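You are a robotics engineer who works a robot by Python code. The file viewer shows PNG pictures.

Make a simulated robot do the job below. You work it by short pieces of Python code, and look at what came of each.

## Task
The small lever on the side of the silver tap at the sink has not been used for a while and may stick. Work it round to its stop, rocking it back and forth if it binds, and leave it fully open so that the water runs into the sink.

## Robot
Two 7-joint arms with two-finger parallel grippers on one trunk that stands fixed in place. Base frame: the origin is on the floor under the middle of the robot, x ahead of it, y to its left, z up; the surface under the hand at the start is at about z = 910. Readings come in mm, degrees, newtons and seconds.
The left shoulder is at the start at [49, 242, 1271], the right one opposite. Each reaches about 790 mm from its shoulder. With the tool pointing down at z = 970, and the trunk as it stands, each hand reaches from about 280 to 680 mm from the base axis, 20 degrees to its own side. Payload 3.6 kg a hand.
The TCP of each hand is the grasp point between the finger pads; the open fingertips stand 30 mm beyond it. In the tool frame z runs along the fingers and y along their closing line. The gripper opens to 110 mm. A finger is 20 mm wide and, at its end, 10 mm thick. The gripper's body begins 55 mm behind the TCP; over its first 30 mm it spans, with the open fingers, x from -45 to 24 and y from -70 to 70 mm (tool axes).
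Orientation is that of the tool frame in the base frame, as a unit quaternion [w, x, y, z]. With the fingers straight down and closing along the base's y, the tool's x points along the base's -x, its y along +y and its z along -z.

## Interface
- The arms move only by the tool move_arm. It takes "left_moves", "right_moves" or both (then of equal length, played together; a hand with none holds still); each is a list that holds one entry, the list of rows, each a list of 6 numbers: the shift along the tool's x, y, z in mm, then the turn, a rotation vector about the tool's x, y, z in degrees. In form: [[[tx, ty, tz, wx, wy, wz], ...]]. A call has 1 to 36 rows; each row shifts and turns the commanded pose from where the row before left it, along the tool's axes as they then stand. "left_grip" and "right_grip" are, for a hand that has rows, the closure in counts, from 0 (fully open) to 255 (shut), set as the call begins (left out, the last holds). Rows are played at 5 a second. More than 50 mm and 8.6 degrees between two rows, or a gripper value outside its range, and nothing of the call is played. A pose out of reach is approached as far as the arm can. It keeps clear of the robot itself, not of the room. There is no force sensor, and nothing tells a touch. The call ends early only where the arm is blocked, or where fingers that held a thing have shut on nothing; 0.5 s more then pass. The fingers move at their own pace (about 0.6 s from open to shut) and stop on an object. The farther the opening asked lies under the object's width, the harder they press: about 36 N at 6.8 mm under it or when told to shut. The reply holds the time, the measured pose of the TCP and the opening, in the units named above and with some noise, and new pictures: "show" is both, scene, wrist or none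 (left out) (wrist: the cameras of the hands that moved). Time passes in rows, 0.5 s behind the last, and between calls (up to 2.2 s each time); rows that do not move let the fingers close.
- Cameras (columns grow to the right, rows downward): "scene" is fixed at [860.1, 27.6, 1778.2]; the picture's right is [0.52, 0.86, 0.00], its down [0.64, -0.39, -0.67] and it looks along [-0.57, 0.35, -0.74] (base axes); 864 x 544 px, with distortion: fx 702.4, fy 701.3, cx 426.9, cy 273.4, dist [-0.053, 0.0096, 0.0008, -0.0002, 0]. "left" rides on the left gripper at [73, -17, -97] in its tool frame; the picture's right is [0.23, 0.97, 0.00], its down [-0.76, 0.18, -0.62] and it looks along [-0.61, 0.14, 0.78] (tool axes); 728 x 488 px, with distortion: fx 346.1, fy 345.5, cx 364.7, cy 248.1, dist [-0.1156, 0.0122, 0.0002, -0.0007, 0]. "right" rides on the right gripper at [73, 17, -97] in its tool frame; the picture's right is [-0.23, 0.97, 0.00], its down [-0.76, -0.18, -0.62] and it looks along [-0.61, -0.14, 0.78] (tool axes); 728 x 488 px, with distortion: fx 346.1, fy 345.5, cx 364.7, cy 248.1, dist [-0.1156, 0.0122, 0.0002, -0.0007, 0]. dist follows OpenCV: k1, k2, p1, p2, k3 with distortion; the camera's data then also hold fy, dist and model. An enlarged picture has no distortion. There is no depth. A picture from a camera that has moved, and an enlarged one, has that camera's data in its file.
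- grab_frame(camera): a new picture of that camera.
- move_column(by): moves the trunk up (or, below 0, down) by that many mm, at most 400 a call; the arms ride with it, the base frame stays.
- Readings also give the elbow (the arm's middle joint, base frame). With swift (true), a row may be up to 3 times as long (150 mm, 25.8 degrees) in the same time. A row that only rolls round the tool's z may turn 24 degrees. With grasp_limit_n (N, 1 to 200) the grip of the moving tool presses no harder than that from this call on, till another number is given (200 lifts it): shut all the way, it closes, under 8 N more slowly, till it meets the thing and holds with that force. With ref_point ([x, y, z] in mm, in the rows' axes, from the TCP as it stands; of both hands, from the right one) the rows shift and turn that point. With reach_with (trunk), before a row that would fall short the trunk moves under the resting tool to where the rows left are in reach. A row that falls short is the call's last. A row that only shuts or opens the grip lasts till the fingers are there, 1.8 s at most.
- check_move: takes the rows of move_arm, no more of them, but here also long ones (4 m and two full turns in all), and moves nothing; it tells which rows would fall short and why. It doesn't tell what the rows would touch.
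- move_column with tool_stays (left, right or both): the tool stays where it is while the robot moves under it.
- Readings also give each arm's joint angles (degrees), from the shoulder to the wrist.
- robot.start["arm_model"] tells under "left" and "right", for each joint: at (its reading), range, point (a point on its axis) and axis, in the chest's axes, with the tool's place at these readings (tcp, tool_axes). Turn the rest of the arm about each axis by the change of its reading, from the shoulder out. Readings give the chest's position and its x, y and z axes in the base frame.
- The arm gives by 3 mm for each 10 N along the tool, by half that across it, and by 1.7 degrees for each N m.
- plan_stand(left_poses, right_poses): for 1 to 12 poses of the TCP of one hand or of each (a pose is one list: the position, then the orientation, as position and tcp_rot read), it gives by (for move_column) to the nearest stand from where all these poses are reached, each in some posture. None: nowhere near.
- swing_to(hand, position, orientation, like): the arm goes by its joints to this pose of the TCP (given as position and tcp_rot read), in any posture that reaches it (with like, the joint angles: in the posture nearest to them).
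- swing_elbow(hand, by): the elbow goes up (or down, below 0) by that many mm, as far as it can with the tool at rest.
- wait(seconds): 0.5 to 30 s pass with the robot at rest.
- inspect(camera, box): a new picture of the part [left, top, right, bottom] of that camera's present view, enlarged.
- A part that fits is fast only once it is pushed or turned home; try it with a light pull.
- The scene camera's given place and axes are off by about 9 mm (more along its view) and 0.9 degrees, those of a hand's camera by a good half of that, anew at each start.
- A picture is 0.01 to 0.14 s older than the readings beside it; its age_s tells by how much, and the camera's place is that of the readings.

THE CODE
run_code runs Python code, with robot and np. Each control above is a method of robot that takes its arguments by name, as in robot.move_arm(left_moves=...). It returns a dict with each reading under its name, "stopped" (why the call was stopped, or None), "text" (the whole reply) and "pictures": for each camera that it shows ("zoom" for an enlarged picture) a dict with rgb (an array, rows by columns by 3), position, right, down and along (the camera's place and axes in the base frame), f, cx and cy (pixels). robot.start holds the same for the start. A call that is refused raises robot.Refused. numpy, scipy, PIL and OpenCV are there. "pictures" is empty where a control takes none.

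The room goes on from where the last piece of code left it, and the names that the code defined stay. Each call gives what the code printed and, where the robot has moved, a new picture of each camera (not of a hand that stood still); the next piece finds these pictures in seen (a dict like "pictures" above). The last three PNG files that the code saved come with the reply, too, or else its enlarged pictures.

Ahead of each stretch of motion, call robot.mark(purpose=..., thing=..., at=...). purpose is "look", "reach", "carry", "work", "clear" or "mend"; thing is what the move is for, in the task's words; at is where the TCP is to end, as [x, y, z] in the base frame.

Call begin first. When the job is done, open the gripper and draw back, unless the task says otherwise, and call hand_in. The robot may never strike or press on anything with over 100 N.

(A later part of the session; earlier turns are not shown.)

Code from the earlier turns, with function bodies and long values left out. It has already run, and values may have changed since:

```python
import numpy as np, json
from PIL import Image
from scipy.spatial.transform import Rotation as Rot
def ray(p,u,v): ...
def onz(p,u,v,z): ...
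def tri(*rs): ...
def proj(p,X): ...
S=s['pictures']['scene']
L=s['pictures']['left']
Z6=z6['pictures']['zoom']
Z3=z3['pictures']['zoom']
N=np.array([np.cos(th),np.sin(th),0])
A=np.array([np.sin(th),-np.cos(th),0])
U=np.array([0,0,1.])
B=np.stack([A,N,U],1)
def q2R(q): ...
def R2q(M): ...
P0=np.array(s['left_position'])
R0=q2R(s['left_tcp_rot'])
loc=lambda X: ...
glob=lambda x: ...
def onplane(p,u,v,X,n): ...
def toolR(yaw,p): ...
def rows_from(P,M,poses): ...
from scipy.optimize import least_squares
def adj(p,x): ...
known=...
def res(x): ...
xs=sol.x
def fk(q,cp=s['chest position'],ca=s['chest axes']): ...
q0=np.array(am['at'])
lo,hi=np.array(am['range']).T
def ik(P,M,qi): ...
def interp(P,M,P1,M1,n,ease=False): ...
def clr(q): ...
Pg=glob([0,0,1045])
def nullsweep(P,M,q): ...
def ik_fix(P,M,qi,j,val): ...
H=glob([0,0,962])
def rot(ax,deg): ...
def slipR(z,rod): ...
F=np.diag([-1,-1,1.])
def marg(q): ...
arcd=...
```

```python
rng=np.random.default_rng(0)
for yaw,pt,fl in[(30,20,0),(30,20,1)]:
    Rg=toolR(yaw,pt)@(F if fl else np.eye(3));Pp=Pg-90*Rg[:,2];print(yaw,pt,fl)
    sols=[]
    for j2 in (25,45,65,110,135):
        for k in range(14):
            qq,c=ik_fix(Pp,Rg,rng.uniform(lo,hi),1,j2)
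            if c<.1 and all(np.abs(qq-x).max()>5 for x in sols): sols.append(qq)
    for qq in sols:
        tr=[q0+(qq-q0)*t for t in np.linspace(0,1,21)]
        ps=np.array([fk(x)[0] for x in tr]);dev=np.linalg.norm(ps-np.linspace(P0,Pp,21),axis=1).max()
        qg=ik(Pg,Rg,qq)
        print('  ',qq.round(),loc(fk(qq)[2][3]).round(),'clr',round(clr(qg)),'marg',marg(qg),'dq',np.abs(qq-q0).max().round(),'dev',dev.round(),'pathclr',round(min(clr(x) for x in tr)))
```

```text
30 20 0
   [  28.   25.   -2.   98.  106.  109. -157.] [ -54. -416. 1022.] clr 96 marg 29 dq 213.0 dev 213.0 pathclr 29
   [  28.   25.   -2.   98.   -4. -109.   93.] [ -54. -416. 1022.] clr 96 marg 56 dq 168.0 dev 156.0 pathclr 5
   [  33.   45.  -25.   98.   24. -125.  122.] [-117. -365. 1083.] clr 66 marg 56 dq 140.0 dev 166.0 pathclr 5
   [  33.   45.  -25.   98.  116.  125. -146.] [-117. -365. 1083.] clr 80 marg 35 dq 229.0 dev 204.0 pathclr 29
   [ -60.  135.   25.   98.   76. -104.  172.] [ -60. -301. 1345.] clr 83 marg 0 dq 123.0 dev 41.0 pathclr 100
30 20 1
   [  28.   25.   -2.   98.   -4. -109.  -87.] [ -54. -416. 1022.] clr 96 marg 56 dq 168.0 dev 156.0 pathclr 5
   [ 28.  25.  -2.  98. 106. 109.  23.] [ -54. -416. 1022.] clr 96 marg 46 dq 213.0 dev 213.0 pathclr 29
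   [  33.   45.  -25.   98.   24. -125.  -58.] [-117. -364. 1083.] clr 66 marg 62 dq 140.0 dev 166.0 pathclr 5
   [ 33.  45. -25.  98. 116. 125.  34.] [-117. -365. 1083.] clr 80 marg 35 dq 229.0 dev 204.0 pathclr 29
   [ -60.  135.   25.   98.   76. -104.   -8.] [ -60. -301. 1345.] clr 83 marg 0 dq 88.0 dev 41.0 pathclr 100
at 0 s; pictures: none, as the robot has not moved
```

```python
z9=robot.inspect(camera='scene',box=[60,290,330,544]);Image.fromarray(z9['pictures']['zoom']['rgb']).save('z1.png')
G=glob([0,0,1048])
for yaw,pt in[(28,35),(32,40),(30,48)]:
  Rg=toolR(yaw,pt)@F;Pg=G-14*Rg[:,2]
  ps=[(H+rot(N,t)@(Pg-H),rot(N,t)@Rg) for t in (0,15,30,45,60)]
  print(yaw,pt,robot.plan_stand(left_poses=[list(map(float,p))+list(map(float,R2q(m))) for p,m in ps])['text'])
  for dz in (0,-80,-140):
    q=q0.copy();D=np.array([0,0,-dz])
    pre=interp(P0-D,R0,Pg-70*Rg[:,2],Rg,8)
    arcd+=D
    for p,m in pre: q=ik(p+D,m,q)
    print(' dz',dz,q.round())
    for k,(p,m) in enumerate(ps):
        q=ik(p+D,m,q);qb,c=ik_fix(p+D,m,q,1,143)
        print('    ',15*k,q.round(),round(clr(q)),np.linalg.norm(fk(q)[0]-p-D).round(1),'| elbow up',round(clr(qb)),round(c))
    arcd-=D
```

```text
28 35 by: -200.0
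 dz 0 [-50. 127.  25.  97.  79. -89. -30.]
     0 [-60. 128.  26.  84.  72. -76. -38.] 68 0.0 | elbow up 99 0
     15 [-66. 140.  23.  76.  81. -84. -40.] 108 0.0 | elbow up 119 0
     30 [-66. 147.  16.  77.  86. -89. -42.] 139 26.0 | elbow up 139 504
     45 [-66. 147.  17.  81.  84. -99. -45.] 142 61.1 | elbow up 142 2691
     60 [ -66.  147.   16.   85.   83. -106.  -50.] 142 95.7 | elbow up 142 6601
 dz -80 [-40. 124.  30.  99.  86. -98. -38.]
     0 [-49. 123.  30.  87.  78. -85. -46.] 51 0.0 | elbow up 94 0
     15 [-56. 134.  29.  81.  83. -93. -46.] 81 0.0 | elbow up 110 0
     30 [ -64.  143.   27.   74.   87. -101.  -48.] 115 0.0 | elbow up 115 0
     45 [ -66.  147.   24.   75.   88. -108.  -50.] 132 21.8 | elbow up 132 373
     60 [ -66.  147.   21.   80.   85. -115.  -53.] 132 53.8 | elbow up 132 2113
 dz -140 [ -35.  123.   34.   97.   92. -105.  -44.]
     0 [-43. 122.  34.  87.  83. -92. -52.] 46 0.0 | elbow up 88 0
     15 [-49. 132.  32.  82.  86. -99. -52.] 73 0.0 | elbow up 105 0
     30 [ -57.  140.   30.   76.   88. -106.  -53.] 102 0.0 | elbow up 111 0
     45 [ -65.  147.   29.   69.   89. -113.  -56.] 128 0.0 | elbow up 118 7
     60 [ -66.  147.   26.   75.   86. -121.  -57.] 128 26.2 | elbow up 128 526
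32 40 by: -200.0
 dz 0 [-51. 128.  29.  92.  87. -89. -35.]
     0 [-61. 128.  30.  79.  81. -76. -43.] 69 0.0 | elbow up 98 0
     15 [-66. 142.  22.  71.  90. -82. -44.] 118 0.0 | elbow up 121 0
     30 [-66. 147.  18.  74.  92. -90. -44.] 141 30.1 | elbow up 141 669
     45 [ -66.  147.   19.   79.   90. -100.  -45.] 144 66.7 | elbow up 144 3208
     60 [ -66.  147.   17.   83.   88. -109.  -47.] 144 102.8 | elbow up 144 7633
 dz -80 [-42. 125.  33.  93.  94. -99. -41.]
     0 [-51. 124.  33.  82.  86. -87. -49.] 51 0.0 | elbow up 96 0
     15 [-58. 135.  31.  76.  90. -95. -49.] 84 0.0 | elbow up 111 0
     30 [ -66.  145.   30.   67.   94. -103.  -50.] 121 0.0 | elbow up 117 1
     45 [ -66.  147.   25.   72.   93. -110.  -49.] 133 29.5 | elbow up 133 658
     60 [ -66.  147.   23.   78.   91. -118.  -50.] 133 62.6 | elbow up 133 2854
 dz -140 [ -37.  125.   37.   90.  100. -106.  -46.]
     0 [-45. 123.  37.  82.  91. -94. -54.] 45 0.0 | elbow up 88 0
     15 [ -51.  133.   34.   76.   93. -101.  -53.] 75 0.0 | elbow up 105 0
     30 [ -59.  142.   32.   70.   95. -108.  -54.] 109 0.0 | elbow up 111 0
     45 [ -66.  147.   32.   66.   94. -117.  -55.] 128 7.1 | elbow up 128 69
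     60 [ -66.  147.   28.   73.   92. -124.  -54.] 128 36.5 | elbow up 128 987
30 48 by: -300.0
 dz 0 [-49. 123.  32.  89.  92. -86. -48.]
     0 [-60. 124.  33.  77.  87. -73. -55.] 59 0.0 | elbow up 91 0
     15 [-66. 137.  30.  69.  93. -82. -54.] 102 0.0 | elbow up 121 0
     30 [-66. 147.  19.  70.  99. -86. -53.] 142 23.4 | elbow up 142 413
     45 [-66. 147.  20.  75.  96. -97. -52.] 146 61.1 | elbow up 146 2689
     60 [ -66.  147.   19.   80.   94. -106.  -52.] 146 98.9 | elbow up 146 7059
 dz -80 [-41. 122.  37.  88. 100. -97. -53.]
     0 [-50. 122.  37.  79.  93. -84. -60.] 42 0.0 | elbow up 89 0
     15 [-57. 133.  35.  73.  96. -93. -58.] 77 0.0 | elbow up 111 0
     30 [ -65.  143.   33.   64.   99. -101.  -58.] 116 0.0 | elbow up 114 0
     45 [ -66.  147.   28.   68.   99. -108.  -56.] 133 27.0 | elbow up 133 555
     60 [ -66.  147.   25.   74.   97. -116.  -55.] 134 61.4 | elbow up 134 2742
 dz -140 [ -37.  123.   41.   85.  105. -104.  -56.]
     0 [-45. 122.  41.  77.  98. -93. -64.] 35 0.0 | elbow up 82 0
     15 [ -51.  132.   38.   72.   99. -100.  -62.] 69 0.0 | elbow up 102 0
     30 [ -59.  142.   35.   65.  101. -107.  -62.] 106 0.0 | elbow up 110 0
     45 [ -66.  147.   35.   61.  100. -116.  -61.] 128 7.6 | elbow up 128 74
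     60 [ -66.  147.   31.   69.   98. -124.  -59.] 129 37.8 | elbow up 129 1058
at 0 s; pictures: scene, z1.png
```

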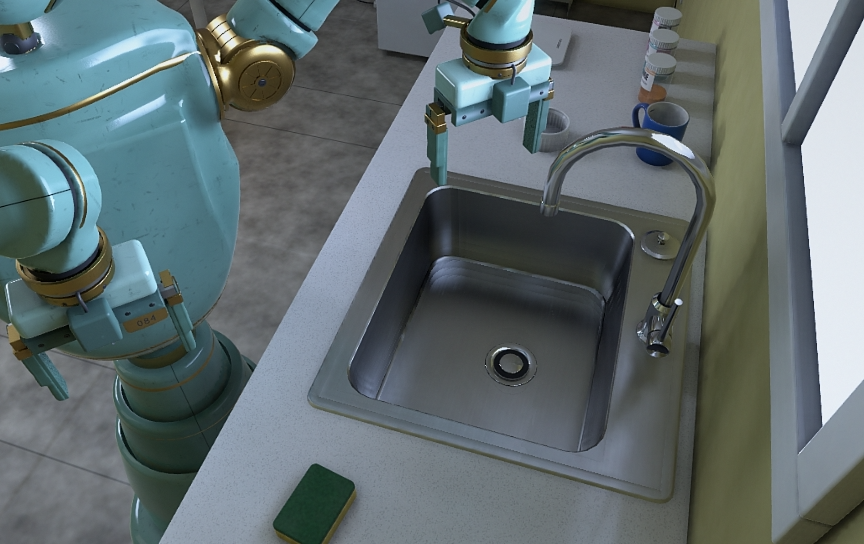

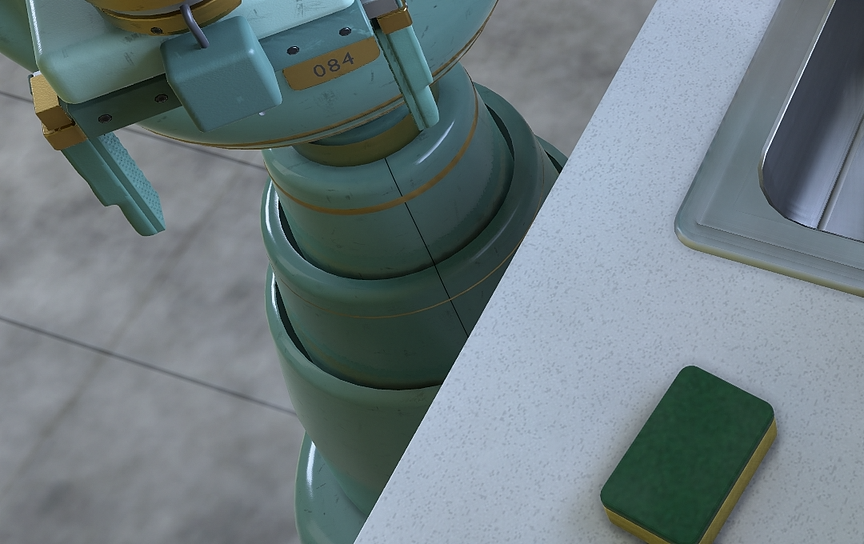

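```python
hand=np.array([[x,y,z] for x in(-45,24) for y in(-70,0,70) for z in(-55,-100)]+[[x,y,z] for x in(-10,10) for y in(-40,40) for z in(-30,0,30)]+[[x,y,z] for x in(55,100) for y in(-40,5) for z in(-80,-125)],float)
def hclr(p,m): return np.min(np.linalg.norm((p+hand@m.T)[:,None]-arcd[None],axis=2))-12
Rg=toolR(35,30)@F;G=glob([0,0,1048]);Pg=G-14*Rg[:,2];Pp=G-85*Rg[:,2]
pre=interp(P0,R0,Pp,Rg,21,True);q=q0.copy()
for p,m in pre+[(Pg,Rg)]:
    q=ik(p,m,q);print(loc(p).round(),q.round(),round(clr(q)),round(hclr(p,m)))
rows=np.array(rows_from(P0,R0,pre));print(np.linalg.norm(rows[:,:3],axis=1).max(),np.linalg.norm(rows[:,3:],axis=1).max())
print(robot.check_move(left_moves=[rows_from(P0,R0,pre+[(Pg,Rg),(Pg+15*A,Rg)])])['text'])
```

```text
[  43. -261. 1287.] [   2.  131.   11.  105.  164. -104.   48.] 179 87
[  43. -257. 1283.] [   1.  131.   12.  105.  163. -105.   47.] 176 83
[  43. -251. 1277.] [  -1.  131.   13.  104.  162. -106.   45.] 170 77
[  43. -243. 1269.] [  -4.  131.   14.  103.  160. -106.   42.] 163 69
[  43. -233. 1260.] [  -8.  132.   15.  102.  158. -107.   38.] 156 63
[  43. -222. 1249.] [ -12.  132.   17.  101.  155. -108.   34.] 148 58
[  43. -210. 1237.] [ -16.  133.   18.  100.  151. -109.   30.] 141 58
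[  43. -197. 1224.] [ -20.  133.   20.   99.  147. -109.   26.] 135 64
[  43. -183. 1210.] [ -25.  134.   22.   98.  142. -109.   21.] 130 74
[  42. -168. 1196.] [ -29.  134.   23.   97.  137. -109.   17.] 128 67
[  42. -154. 1182.] [ -33.  135.   24.   97.  131. -109.   12.] 129 60
[  42. -140. 1168.] [ -37.  135.   25.   96.  125. -108.    7.] 132 58
[  42. -126. 1155.] [ -41.  135.   26.   96.  118. -107.    2.] 136 55
[  42. -113. 1142.] [ -44.  135.   27.   95.  112. -106.   -2.] 140 51
[  42. -100. 1130.] [ -47.  135.   27.   95.  106. -104.   -6.] 145 52
[  42.  -89. 1119.] [ -49.  135.   27.   94.  100. -102.  -10.] 148 57
[  42.  -79. 1109.] [ -52.  135.   27.   94.   95. -100.  -14.] 142 63
[  42.  -71. 1101.] [-53. 135.  26.  93.  91. -99. -16.] 135 69
[  42.  -65. 1096.] [-55. 135.  26.  93.  88. -97. -18.] 130 70
[  42.  -62. 1092.] [-56. 135.  26.  92.  86. -96. -20.] 127 66
[  42.  -60. 1090.] [-56. 135.  26.  92.  85. -96. -20.] 126 65
[   7.  -10. 1055.] [-64. 133.  26.  79.  77. -83. -29.] 82 7
20.16262988794218 8.036149258160984
every row is in reach
at 0 s; pictures: scene
```

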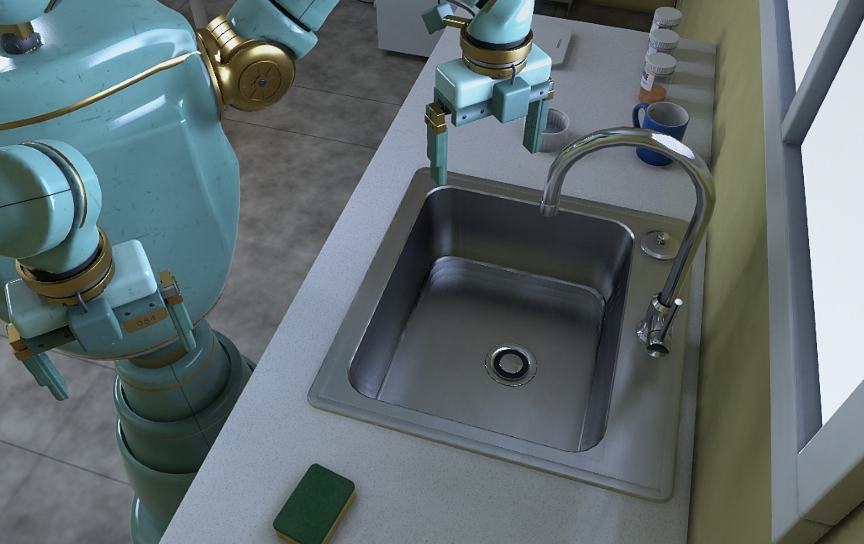

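```python
cmd=[P0.copy(),R0.copy()]
def go(poses,**kw):
    global last
    r=robot.move_arm(left_moves=[rows_from(cmd[0],cmd[1],poses)],**kw);last=r
    cmd[0],cmd[1]=poses[-1][0].copy(),poses[-1][1].copy()
    p=np.array(r['left_position']);m=q2R(r['left_tcp_rot'])
    print('t',r['time'],'stopped',r['stopped'],'pos',loc(p).round(1),'err',((p-cmd[0])@B).round(1),'rot err',(np.degrees(Rot.from_matrix(m@cmd[1].T).as_rotvec())@B).round(1),'w',r['left_gripper_width'],'q',r['left_joint angles'],'clr',round(clr(np.array(r['left_joint angles']))),'chest',r['chest position'])
    return r
robot.mark(purpose='reach',thing='small lever on the side of the tap',at=list(map(float,Pg)))
r=go(pre,left_grip=172);print(r['text'])
```

```text
t 5.1 stopped None pos [  40.5  -60.1 1090.3] err [-1.7  0.2 -0.2] rot err [ 0.  -0.1  0.2] w 36.0 q [-56.3, 133.9, 27.2, 92.5, 84.8, -97.1, -20.1] clr 124 chest [29.0, 0.2, 1273.5]
time: 5.1
left_position: [513.5, 539.4, 1090.3]
left_tcp_rot: [-0.311, 0.677, 0.541, 0.391]
left_gripper_width: 36.0
left_joint angles: [-56.3, 133.9, 27.2, 92.5, 84.8, -97.1, -20.1]
left_elbow: [259.9, 457.1, 1358.7]
right_position: [392.3, -24.3, 1239.1]
right_tcp_rot: [-0.001, 0.024, 1.0, 0.0]
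right_gripper_width: 109.8
right_joint angles: [122.8, 16.8, -94.2, 98.6, -98.1, 109.7, -131.7]
right_elbow: [317.7, -301.5, 1413.3]
left joints allow a turn about the tool's z of: [150.0, -190.0]
trunk travel left (down, up): [-386.0, 377.0]
chest position: [29.0, 0.2, 1273.5]
chest axes: [[0.9967, 0.0, -0.0816], [0.0, 1.0, -0.0002], [0.0816, 0.0002, 0.9967]]
at 5 s; pictures: scene, left
```

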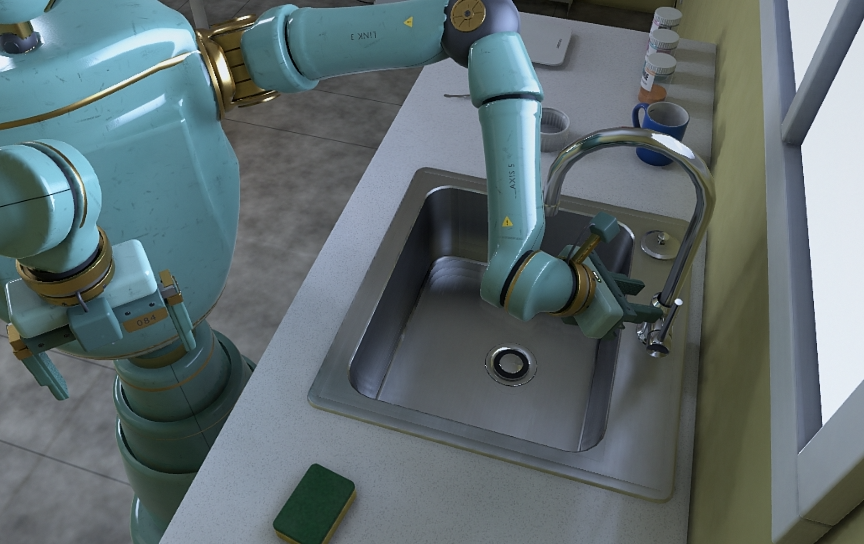

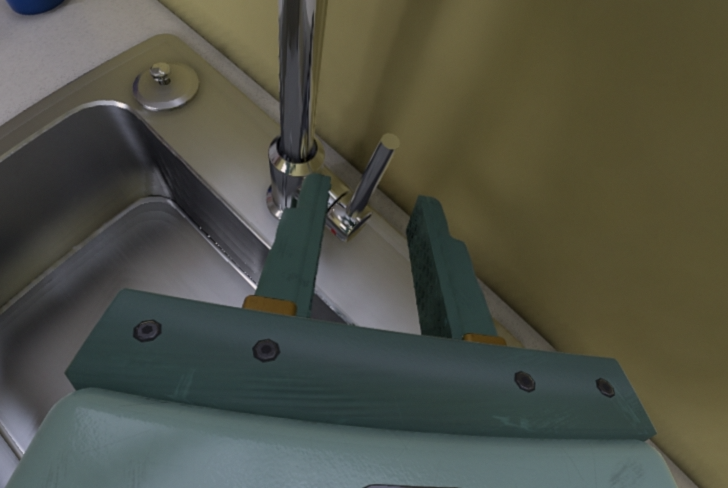

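```python
L1=seen['left'];S1=seen['scene'];r1=r
za=robot.inspect(camera='left',box=[280,120,460,245])['pictures']['zoom']
Image.fromarray(za['rgb']).resize((za['rgb'].shape[1]*2,za['rgb'].shape[0]*2),Image.LANCZOS).save('z1.png')
zb=robot.inspect(camera='scene',box=[590,265,720,365])['pictures']['zoom']
Image.fromarray(zb['rgb']).save('z2.png')
```

```text
at 5 s; pictures: z1.png, z2.png
```

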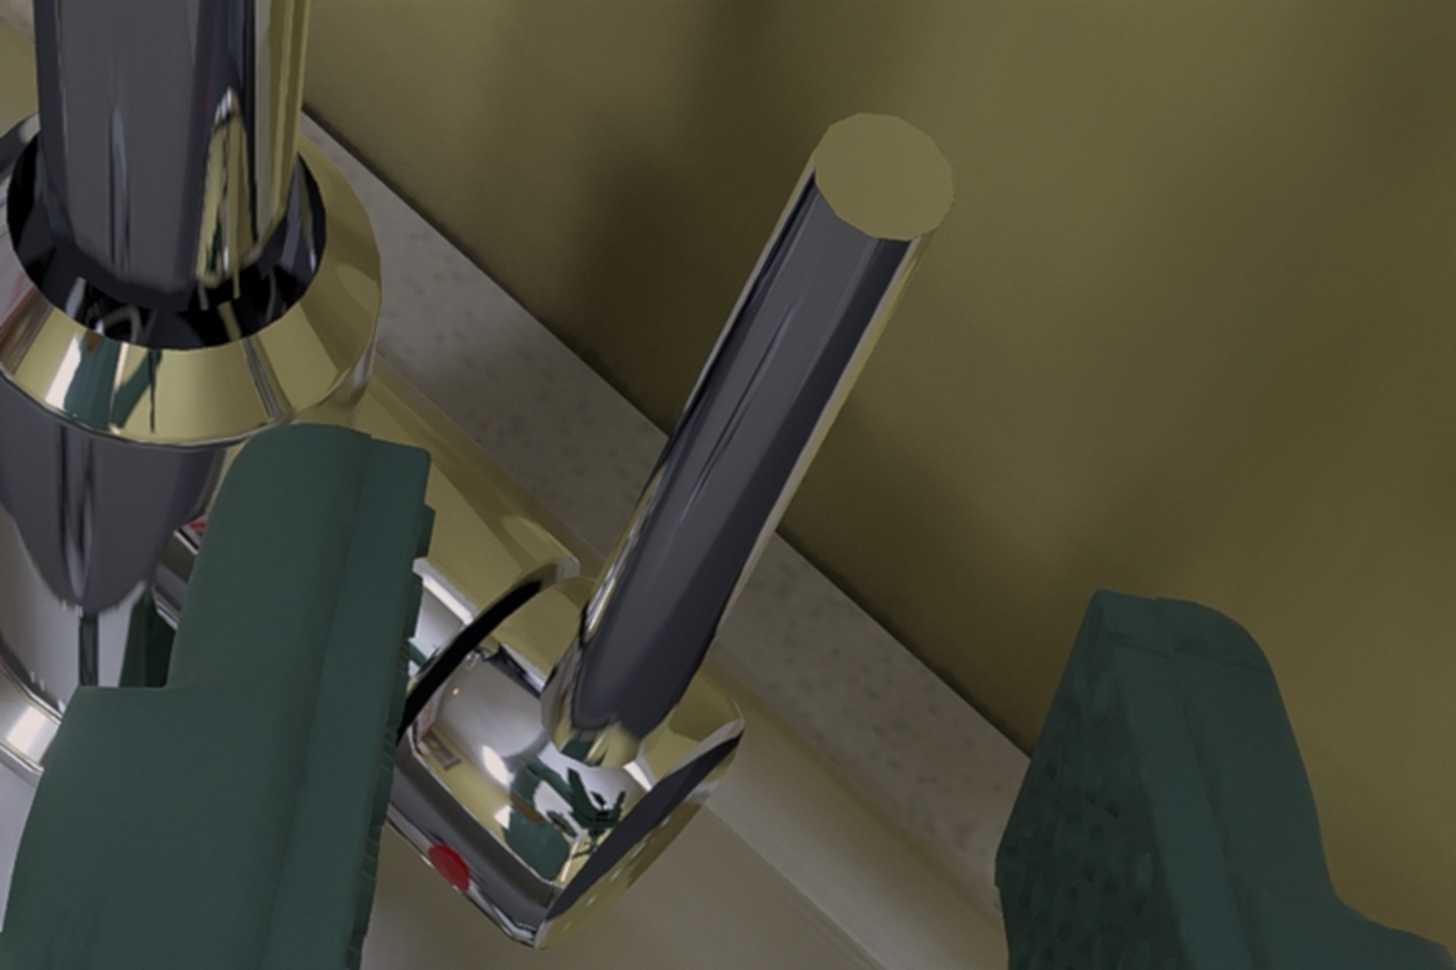

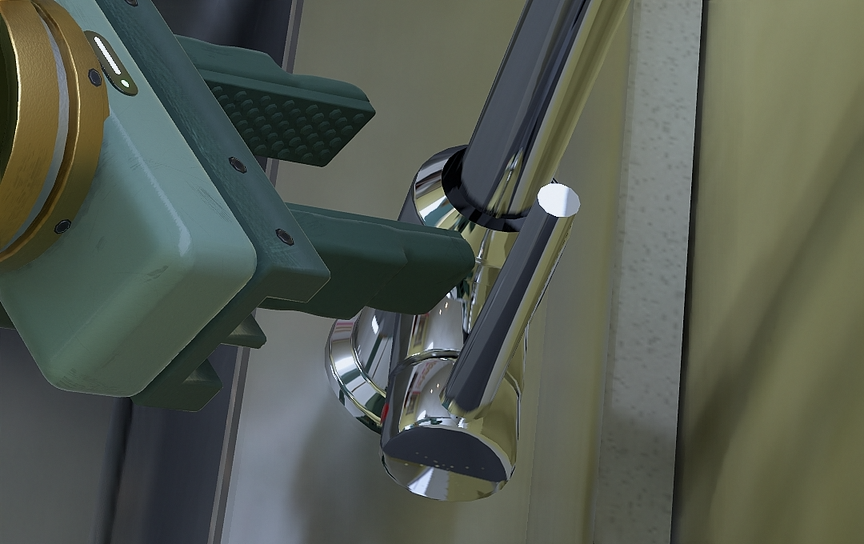

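```python
P1=np.array(r1['left_position']);R1=q2R(r1['left_tcp_rot'])
def adjh(p,x,M): return adj(p,np.r_[M@x[:3],M@x[3:6]])
def cam(x,tag,p): return adj(p,x[:6]) if tag is None else adjh(p,x[6:12],tag)
kn=[(None,p,X,uv,1.5) for p,X,uv in known]+[(None,zb,P1+R1@[10,-18.5,30],(375,113),.8),(None,zb,P1+R1@[-10,-18.5,30],(325,167),.8),
 (R1,za,P1+R1@[10,-18.5,30],(428/2,451/2),.5),(R1,za,P1+R1@[10,18.5,30],(1098/2,591/2),.5),(R1,za,P1+R1@[-10,18.5,30],(996/2,870/2),.5)]
for t,p,X,uv,sg in kn[4:]: print(proj(adj(p,xs[:6]) if t is None else p,X),uv)
tr={'tip':[(None,Z3,557,114),(R1,za,884/2,176/2)],
 'root':[(None,Z3,444,370),(R0,Z6,206,387.5),(R1,za,608/2,706/2)],
 'dot':[(None,Z3,340,380),(R0,Z6,173.5,301.5),(R1,za,449/2,866/2)],
 'neck':[(None,Z3,482,100),(R0,Z6,477.5,315),(R1,za,166/2,222/2)],
 'plug':[(None,S,662,237),(R0,L,636,127),(R1,L1,160,68)],
 'drain':[(None,S,511,364),(R0,L,435,41)]}
def res2(x):
    r=list(x[:3]/6)+list(x[3:6]/.55)+list(x[6:9]/3)+list(x[9:12]/.3)
    for t,p,X,uv,sg in kn:
        o,d=ray(cam(x,t,p),*uv);r+=list(np.cross(X-o,d)/sg)
    for k,v in tr.items():
        rs=[ray(cam(x,t,p),u,w) for t,p,u,w in v];X=tri(*rs)[0]
        for o,d in rs:r+=list(np.cross(X-o,d)/(2 if k in('plug','drain') else 1))
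    return np.array(r)
x2=least_squares(res2,np.zeros(12)).x;print(x2,np.abs(res2(x2)).max())
pts={}
for k,v in tr.items():
    t=tri(*[ray(cam(x2,t,p),u,w) for t,p,u,w in v]);pts[k]=t[0];print(k,loc(t[0]),t[1])
```

```text
[[382.514 116.224]] (375, 113)
[[328.622 172.529]] (325, 167)
[[189.256 186.192]] (214.0, 225.5)
[[525.071 257.804]] (549.0, 295.5)
[[472.343 405.025]] (498.0, 435.0)
[-6.049 -0.005 -7.308 -0.189 -0.77   0.04   3.858 -3.841  1.373 -0.185
 -0.304  0.169] 1.4003906871562077
tip [   6.764    1.344 1066.272] [0.0, 0.0]
root [  1.274   2.585 975.911] [0.1, 0.3, 0.4]
dot [ -0.685 -15.707 962.278] [0.1, 0.3, 0.2]
neck [-58.598   1.306 993.222] [0.4, 0.3, 0.6]
plug [-248.547   -4.895  933.664] [1.0, 1.7, 2.1]
drain [ -58.612 -204.639  740.831] [0.1, 0.1]
at 5 s; pictures: none, as the robot has not moved
```

```python
rod=pts['tip']-pts['root'];rod/=np.linalg.norm(rod)
G=pts['tip']-17*rod
Rg=slipR(toolR(35,30)[:,2],rod)@F;Pg=G-13*Rg[:,2]
robot.mark(purpose='reach',thing='small lever on the side of the tap',at=list(map(float,Pg)))
r=go(interp(cmd[0],cmd[1],Pg,Rg,7,True))
def look():
    global za_,zb_
    za_=robot.inspect(camera='left',box=[250,140,490,340])['pictures']['zoom'];Image.fromarray(za_['rgb']).save('z1.png')
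    zb_=robot.inspect(camera='scene',box=[590,255,750,385])['pictures']['zoom'];Image.fromarray(zb_['rgb']).save('z2.png')
look()
print(proj(cam(x2,q2R(r['left_tcp_rot']),za_),pts['tip']))
```

```text
t 7.0 stopped None pos [  11.1   -7.  1054.4] err [-1.1  0.6 -1.4] rot err [0.  0.1 0.2] w 36.0 q [-64.7, 133.1, 27.4, 78.4, 77.3, -83.8, -32.3] clr 84 chest [29.0, 0.3, 1273.5]
[[405.44  186.447]]
at 7 s; pictures: scene, left, z1.png, z2.png
```

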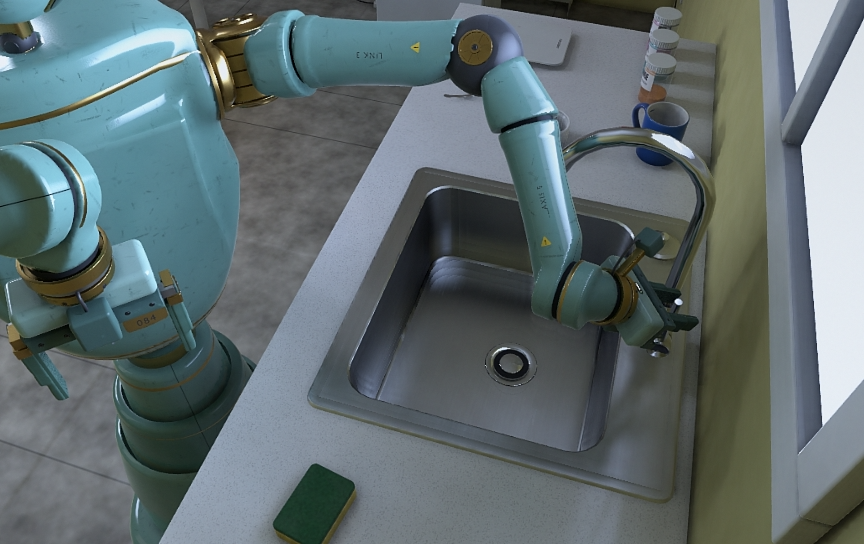

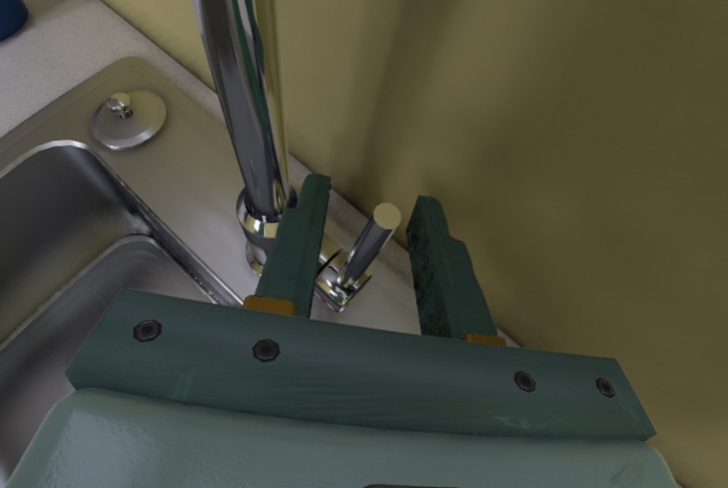

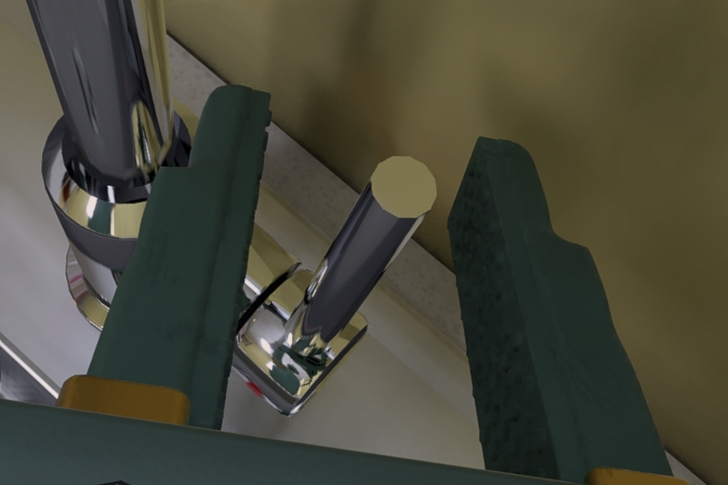

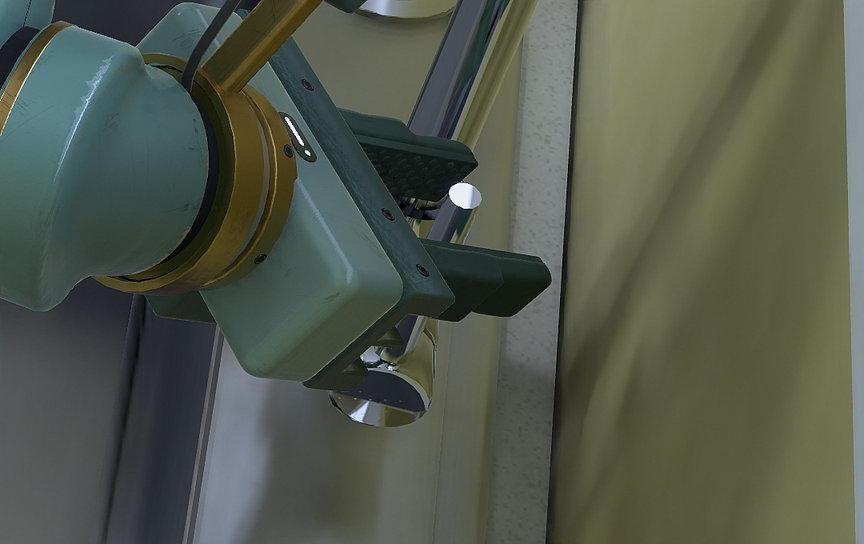

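```python
r=go([(Pg,Rg)],left_grip=255)
H=glob([0,2.5,961])
zt=Rg[:,2].copy()
def pose(t,ax=N,k=0.):
    Q=rot(ax,t);z=rot(ax,k*t)@zt;m=slipR(z,Q@rod)@F
    return H+Q@(G-H)-13*z,m
robot.mark(purpose='work',thing='small lever on the side of the tap',at=list(map(float,pose(4)[0])))
r=go([pose(t) for t in (1,2,3,4)])
look()
```

```text
t 7.5 stopped None pos [  12.5   -7.2 1056.3] err [0.3 0.5 0.5] rot err [0.  0.1 0.2] w 11.3 q [-64.7, 133.3, 27.4, 78.5, 77.5, -84.0, -32.2] clr 85 chest [29.4, 0.0, 1273.4]
t 8.6 stopped None pos [  13.1   -5.8 1056.2] err [-5.2  1.8  1. ] rot err [ 1.1 -1.5  0.2] w 11.7 q [-65.0, 132.7, 28.6, 78.5, 76.5, -83.9, -35.0] clr 83 chest [28.5, 0.9, 1273.6]
at 9 s; pictures: scene, left, z1.png, z2.png
```

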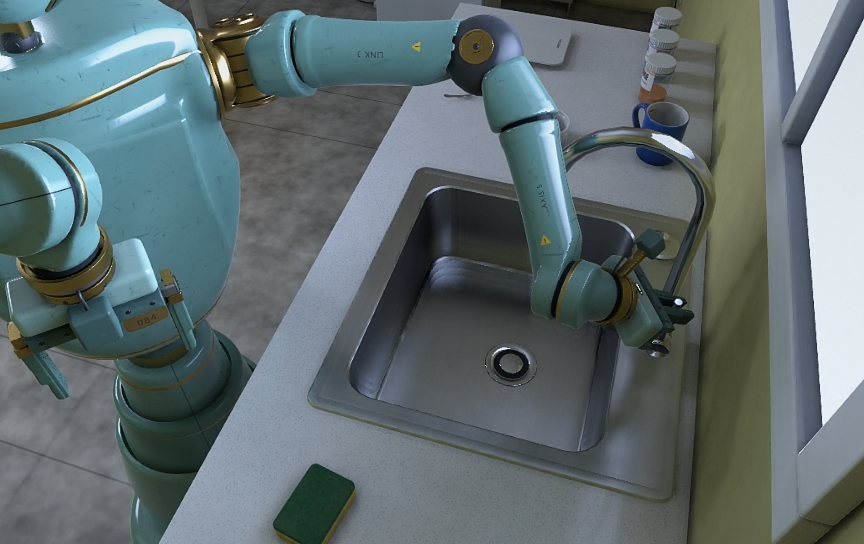

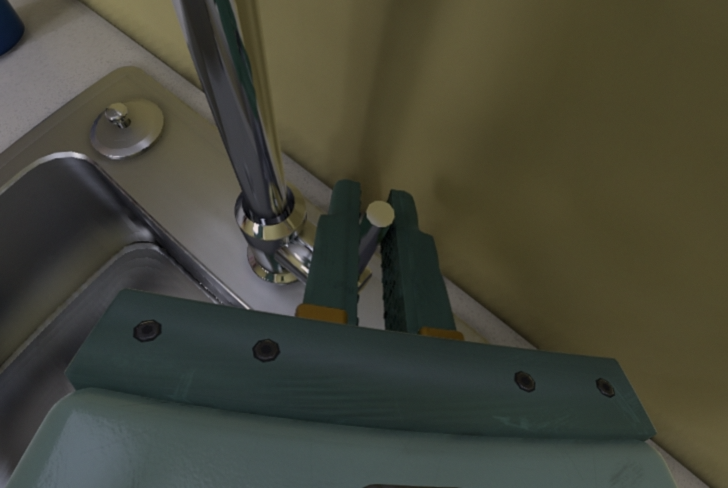

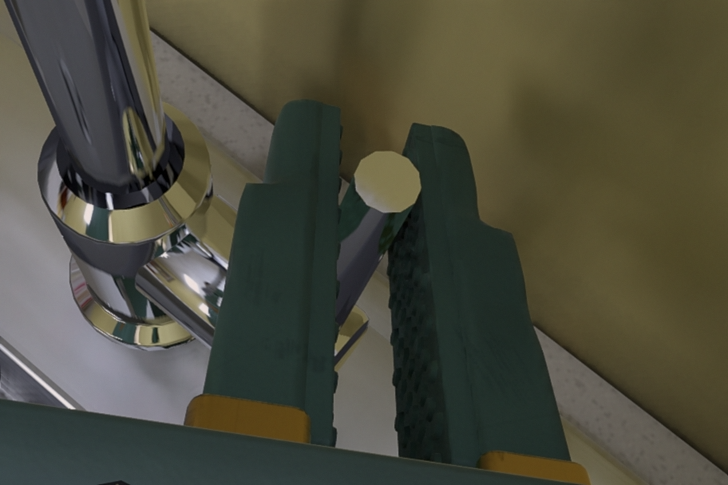

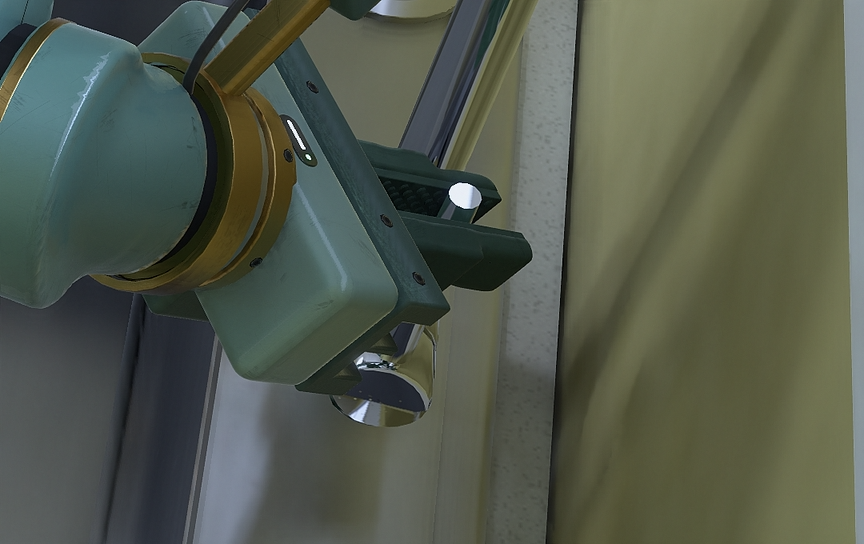

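```python
def pose2(to,tf):
    Q=rot(A,tf)@rot(N,to);m=slipR(zt,Q@rod)@F
    return H+Q@(G-H)-13*zt,m
robot.mark(purpose='work',thing='small lever on the side of the tap',at=list(map(float,pose2(0,5)[0])))
r=go([pose2(*t) for t in ((2,.5),(.5,2),(0,3.5),(0,5))])
look()
```

```text
t 9.8 stopped None pos [  13.1  -13.4 1055. ] err [ 0.9  2.  -0.4] rot err [ 0.1  0.9 -0.6] w 11.6 q [-64.1, 132.2, 28.0, 81.1, 76.7, -86.3, -27.7] clr 84 chest [30.8, -0.1, 1272.2]
at 10 s; pictures: scene, left, z1.png, z2.png
```

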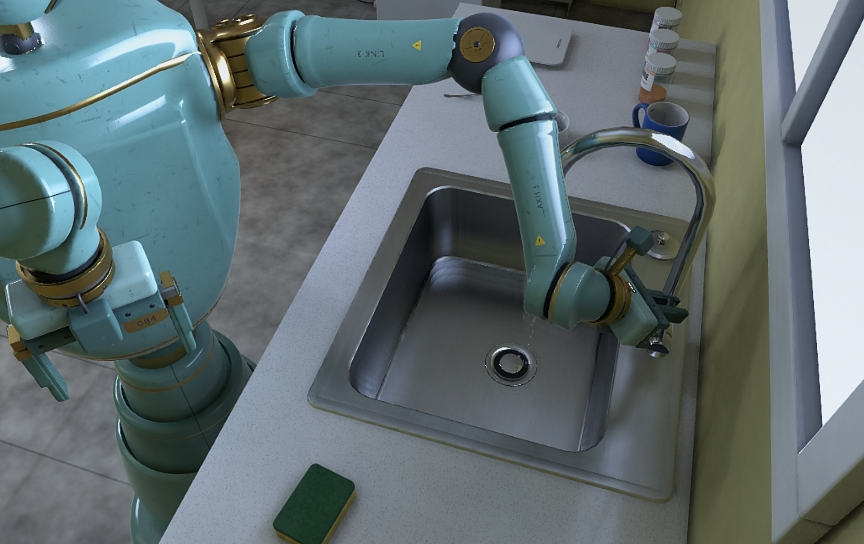

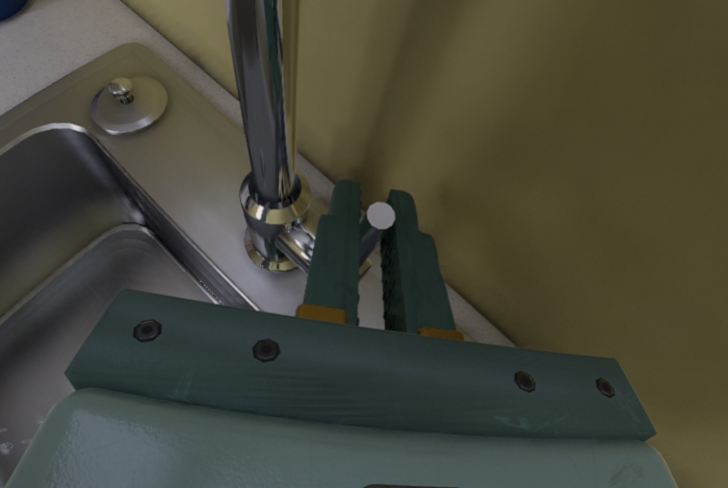

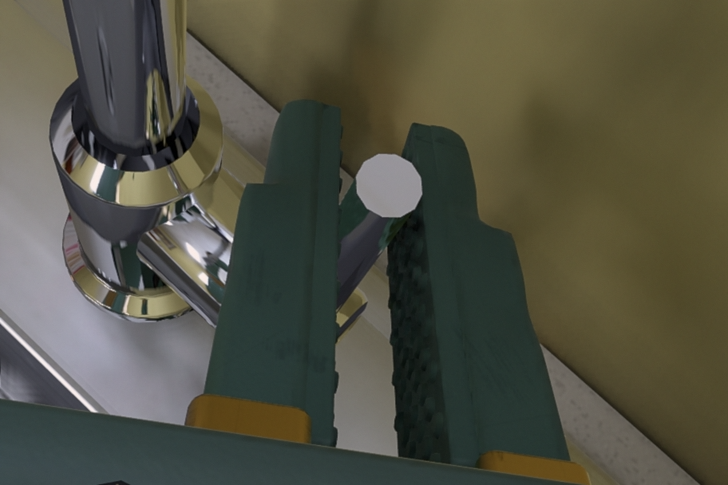

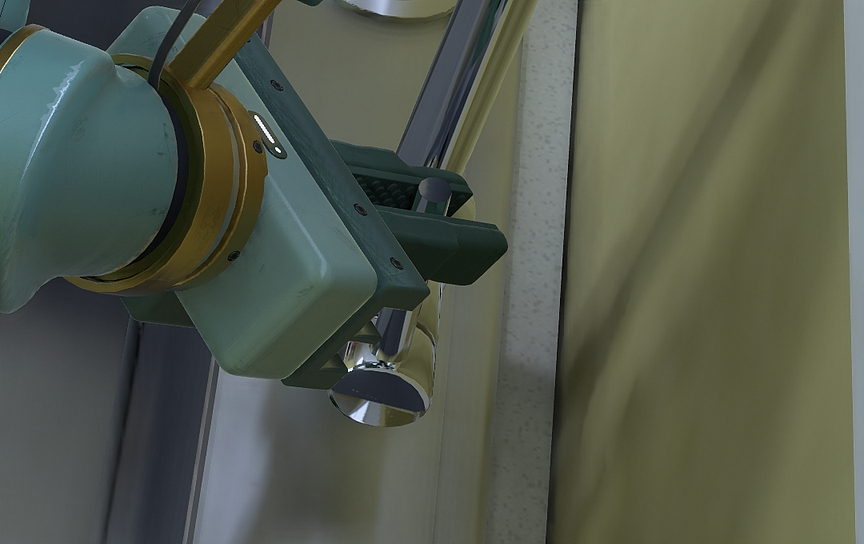

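```python
def onA(p,u,v,X): 
    o,d=ray(p,u,v);return o+d*((X-o)@A)/(d@A)
def ang(X): d=X-H; return np.degrees(np.arctan2(-d@N,d@U))
print('lever',ang(onA(cam(x2,None,zb_),434,190,pts['tip']))-ang(pts['tip']))
def poseF(t):
    z=toolR(35,30+max(0,t-5)*0.12)[:,2];Q=rot(A,t)
    return H+Q@(G-H)-13*z,slipR(z,Q@rod)@F
stream=np.array([glob([-58,-189,z]) for z in range(750,1115,10)])
hand2=hand.copy();hand2[12:24,1]*=.55
q=np.array(last['left_joint angles']);path=[poseF(t) for t in range(10,101,5)]
for t,(p,m) in zip(range(10,101,5),path):
    q=ik(p,m,q);hp=p+hand2@m.T
    print(t,q.round(),'arm',round(clr(q)),'hand-spout',round(np.linalg.norm(hp[:,None]-arcd[None],axis=2).min()-12),'stream',round(np.linalg.norm(hp[:,None]-stream[None],axis=2).min()),'zmin',hp[:,2].min().round(),np.linalg.norm(fk(q)[0]-p).round(1))
print(robot.check_move(left_moves=[rows_from(*cmd,path)])['text'])
print(np.linalg.norm(np.array(rows_from(*cmd,path))[:,3:],axis=1))
Image.fromarray(robot.inspect(camera='scene',box=[460,290,600,400])['pictures']['zoom']['rgb']).save('z1.png')
```

```text
lever 5.035408062785423
10 [-64. 131.  28.  83.  77. -87. -23.] arm 84 hand-spout 26 stream 84 zmin 1029.0 0.0
15 [-63. 131.  28.  85.  77. -88. -17.] arm 84 hand-spout 28 stream 77 zmin 1026.0 0.0
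20 [-63. 130.  29.  87.  78. -89. -11.] arm 84 hand-spout 33 stream 71 zmin 1022.0 0.0
25 [-62. 129.  29.  88.  78. -90.  -4.] arm 83 hand-spout 39 stream 67 zmin 1017.0 0.0
30 [-62. 129.  29.  90.  78. -91.   4.] arm 83 hand-spout 44 stream 65 zmin 1012.0 0.0
35 [-63. 128.  30.  91.  78. -92.  14.] arm 82 hand-spout 31 stream 57 zmin 1006.0 0.0
40 [-63. 127.  31.  92.  78. -92.  25.] arm 82 hand-spout 23 stream 34 zmin 999.0 0.0
45 [-64. 127.  31.  93.  77. -93.  38.] arm 81 hand-spout 25 stream 20 zmin 993.0 0.0
50 [-65. 126.  32.  94.  77. -94.  52.] arm 80 hand-spout 25 stream 23 zmin 988.0 0.0
55 [-66. 125.  33.  95.  77. -94.  66.] arm 79 hand-spout 38 stream 22 zmin 982.0 0.0
60 [-66. 126.  33.  95.  77. -93.  78.] arm 80 hand-spout 60 stream 28 zmin 976.0 0.0
65 [-66. 126.  31.  95.  77. -92.  89.] arm 81 hand-spout 61 stream 40 zmin 968.0 0.0
70 [-66. 127.  30.  95.  77. -90.  98.] arm 82 hand-spout 54 stream 50 zmin 961.0 0.0
75 [-66. 128.  28.  95.  77. -88. 106.] arm 83 hand-spout 53 stream 56 zmin 954.0 0.0
80 [-66. 130.  26.  95.  77. -85. 112.] arm 85 hand-spout 56 stream 52 zmin 946.0 0.0
85 [-66. 132.  23.  94.  77. -82. 117.] arm 87 hand-spout 62 stream 49 zmin 939.0 0.0
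90 [-66. 134.  20.  93.  77. -78. 122.] arm 90 hand-spout 69 stream 47 zmin 932.0 0.0
95 [-66. 137.  17.  92.  78. -74. 125.] arm 95 hand-spout 77 stream 45 zmin 925.0 0.0
100 [-66. 141.  12.  91.  79. -68. 129.] arm 104 hand-spout 81 stream 44 zmin 918.0 0.0
every row is in reach
[ 3.863  4.411  5.14   6.103  7.348  8.887 10.619 12.223 13.172 13.037
 11.878 10.183  8.449  6.943  5.735  4.799  4.084  3.539  3.125]
at 12 s; pictures: scene, z1.png
```

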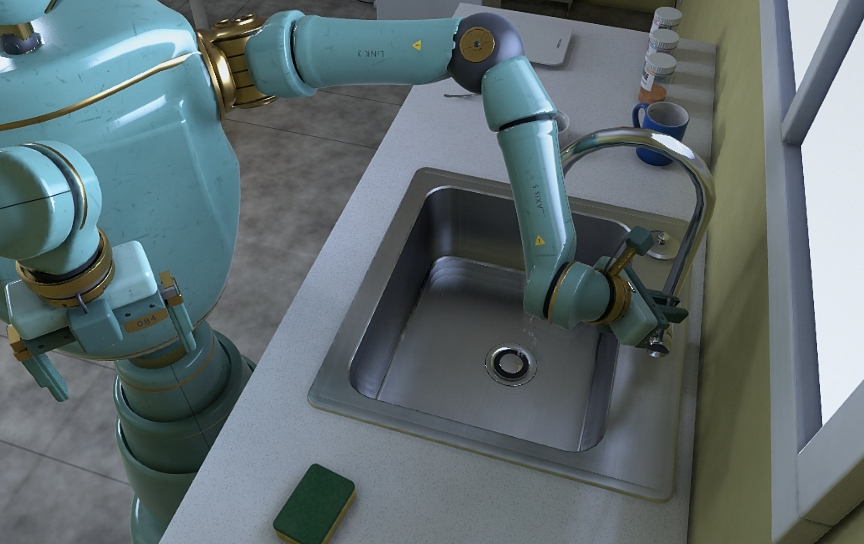

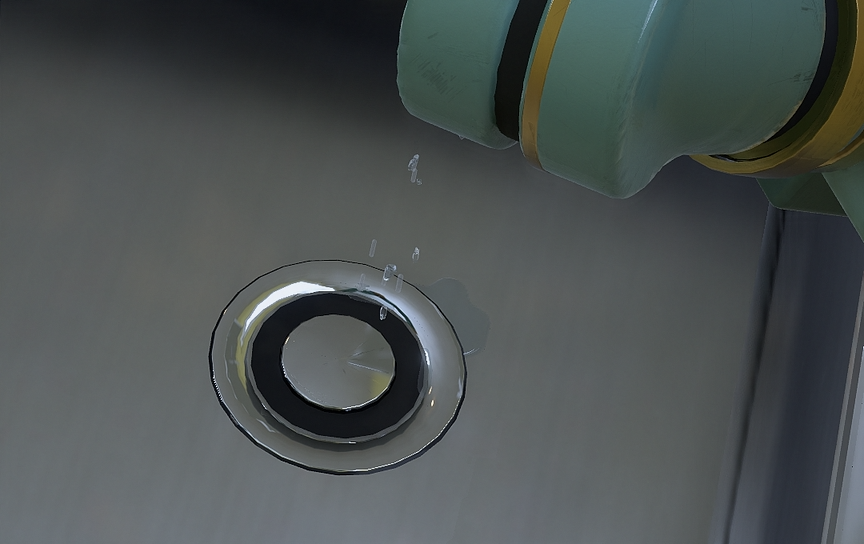

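```python
from scipy.interpolate import PchipInterpolator as PC
fy_=PC([-20,5,45,65,100],[35,35,49,48,36]);fp_=PC([-20,5,45,100],[30,30,32,42])
def poseF(t):
    z=toolR(float(fy_(t)),float(fp_(t)))[:,2];Q=rot(A,t)
    return H+Q@(G-H)-13*z,slipR(z,Q@rod)@F
def box(xr,yr,zr,n=5): return np.array([[x,y,z] for x in np.linspace(*xr,n) for y in np.linspace(*yr,n) for z in np.linspace(*zr,n)])
hand2=np.concatenate([box((-45,24),(-65,65),(-100,-55)),box((-10,10),(-22,22),(-55,30)),box((55,100),(-40,5),(-130,-80))])
q=np.array(last['left_joint angles']);path=[poseF(t) for t in range(10,101,5)]
for t,(p,m) in zip(range(10,101,5),path):
    q=ik(p,m,q);hp=p+hand2@m.T
    print(t,q.round(),'arm',round(clr(q)),'hand-spout',round(np.linalg.norm(hp[:,None]-arcd[None],axis=2).min()-12),'stream',round(np.linalg.norm(hp[:,None]-stream[None],axis=2).min()),'zmin',hp[:,2].min().round(),np.linalg.norm(fk(q)[0]-p).round(1))
print(robot.check_move(left_moves=[rows_from(*cmd,path)])['text'])
print(np.linalg.norm(np.array(rows_from(*cmd,path))[:,3:],axis=1))
```

```text
10 [-64. 132.  28.  82.  78. -88. -22.] arm 85 hand-spout 26 stream 89 zmin 1029.0 0.0
15 [-64. 132.  28.  83.  80. -90. -15.] arm 88 hand-spout 29 stream 84 zmin 1026.0 0.0
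20 [-64. 133.  29.  83.  82. -92.  -6.] arm 91 hand-spout 35 stream 82 zmin 1022.0 0.0
25 [-65. 134.  29.  83.  85. -94.   3.] arm 95 hand-spout 41 stream 81 zmin 1017.0 0.0
30 [-66. 135.  29.  82.  89. -96.  14.] arm 98 hand-spout 45 stream 71 zmin 1010.0 0.0
35 [-66. 136.  28.  82.  91. -97.  24.] arm 103 hand-spout 39 stream 53 zmin 1003.0 0.0
40 [-66. 138.  27.  82.  94. -97.  35.] arm 107 hand-spout 36 stream 45 zmin 997.0 0.0
45 [-66. 138.  26.  82.  95. -96.  45.] arm 110 hand-spout 41 stream 46 zmin 992.0 0.0
50 [-66. 138.  25.  83.  95. -95.  55.] arm 110 hand-spout 41 stream 49 zmin 988.0 0.0
55 [-66. 139.  24.  84.  95. -94.  65.] arm 111 hand-spout 48 stream 48 zmin 982.0 0.0
60 [-66. 139.  23.  85.  94. -93.  74.] arm 112 hand-spout 59 stream 50 zmin 976.0 0.0
65 [-66. 140.  22.  86.  94. -91.  83.] arm 113 hand-spout 61 stream 56 zmin 969.0 0.0
70 [-66. 140.  21.  87.  93. -88.  91.] arm 113 hand-spout 62 stream 62 zmin 961.0 0.0
75 [-66. 140.  19.  87.  92. -85.  98.] arm 113 hand-spout 64 stream 69 zmin 954.0 0.0
80 [-66. 141.  18.  88.  90. -83. 105.] arm 112 hand-spout 67 stream 69 zmin 946.0 0.0
85 [-66. 141.  17.  89.  88. -79. 112.] arm 111 hand-spout 70 stream 61 zmin 939.0 0.0
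90 [-66. 141.  16.  90.  86. -76. 117.] arm 109 hand-spout 73 stream 56 zmin 931.0 0.0
95 [-66. 141.  14.  90.  83. -72. 123.] arm 106 hand-spout 77 stream 51 zmin 924.0 0.0
100 [-66. 141.  13.  90.  80. -68. 127.] arm 104 hand-spout 81 stream 47 zmin 918.0 0.0
every row is in reach
[ 4.259  5.812  7.423  8.849  9.833 10.181  9.899  9.232  8.924  8.913
  8.705  8.298  7.775  7.285  6.817  6.348  5.868  5.377  4.885]
at 15 s; pictures: scene
```

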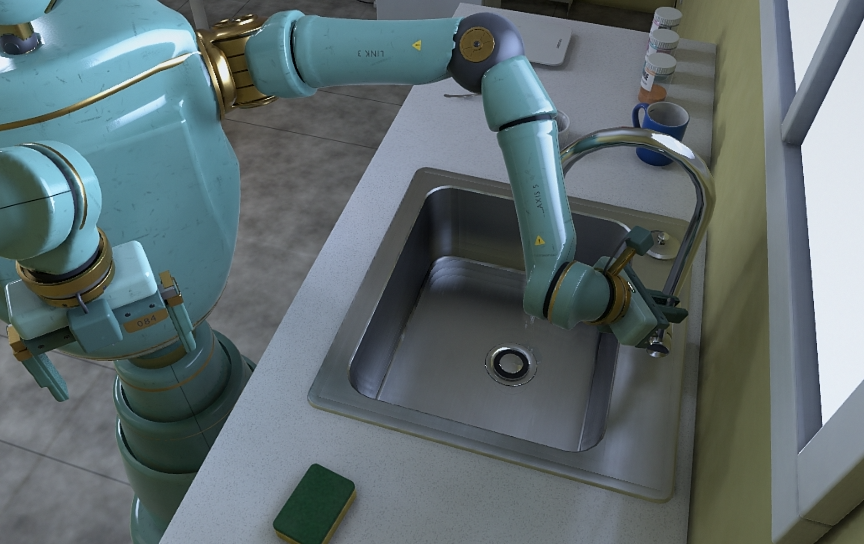

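```python
tc=5.;a0=ang(G)
def meas(r): return ang(np.array(r['left_position'])+13*q2R(r['left_tcp_rot'])[:,2])-a0
def turn(ts):
    global tc
    r=go([poseF(t) for t in ts]);tc=float(ts[-1]);m=meas(r);print('   cmd',tc,'meas',round(m,1));return r,m
def advance(to,step=5,lagmax=3.0):
    robot.mark(purpose='work',thing='small lever on the side of the tap',at=list(map(float,poseF(to)[0])))
    while tc<to-.01:
        t1=min(to,tc+step);r,m=turn(np.linspace(tc,t1,3)[1:])
        if r['stopped'] or tc-m>lagmax or r['left_gripper_width']<7: print('halt');break
def look():
    global za_,zb_
    za_=robot.inspect(camera='left',box=[250,140,490,340])['pictures']['zoom'];Image.fromarray(za_['rgb']).save('z1.png')
    zb_=robot.inspect(camera='scene',box=[520,255,730,385])['pictures']['zoom'];Image.fromarray(zb_['rgb']).save('z2.png')
advance(20);look()
```

```text
t 15.7 stopped None pos [  12.6  -22.6 1052.9] err [ 0.3  0.3 -1.4] rot err [ 0.1  0.9 -0.4] w 11.1 q [-63.9, 132.3, 28.0, 82.5, 77.7, -88.3, -21.6] clr 86 chest [30.3, -0.3, 1272.3]
   cmd 10.0 meas 9.9
t 16.4 stopped None pos [  13.4  -29.6 1051.3] err [ 0.8  0.6 -1.3] rot err [-0.1  1.2 -0.1] w 11.2 q [-64.3, 133.0, 28.1, 82.8, 80.0, -90.5, -14.9] clr 90 chest [30.4, -0.5, 1273.0]
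   cmd 15.0 meas 14.8
t 17.1 stopped None pos [  14.3  -36.8 1050.6] err [1.4 0.4 0.4] rot err [-0.1  1.  -0.1] w 11.1 q [-64.5, 133.6, 28.3, 83.2, 82.8, -92.7, -6.5] clr 94 chest [30.5, -0.5, 1273.0]
   cmd 20.0 meas 19.6
at 17 s; pictures: scene, left, z1.png, z2.png
```

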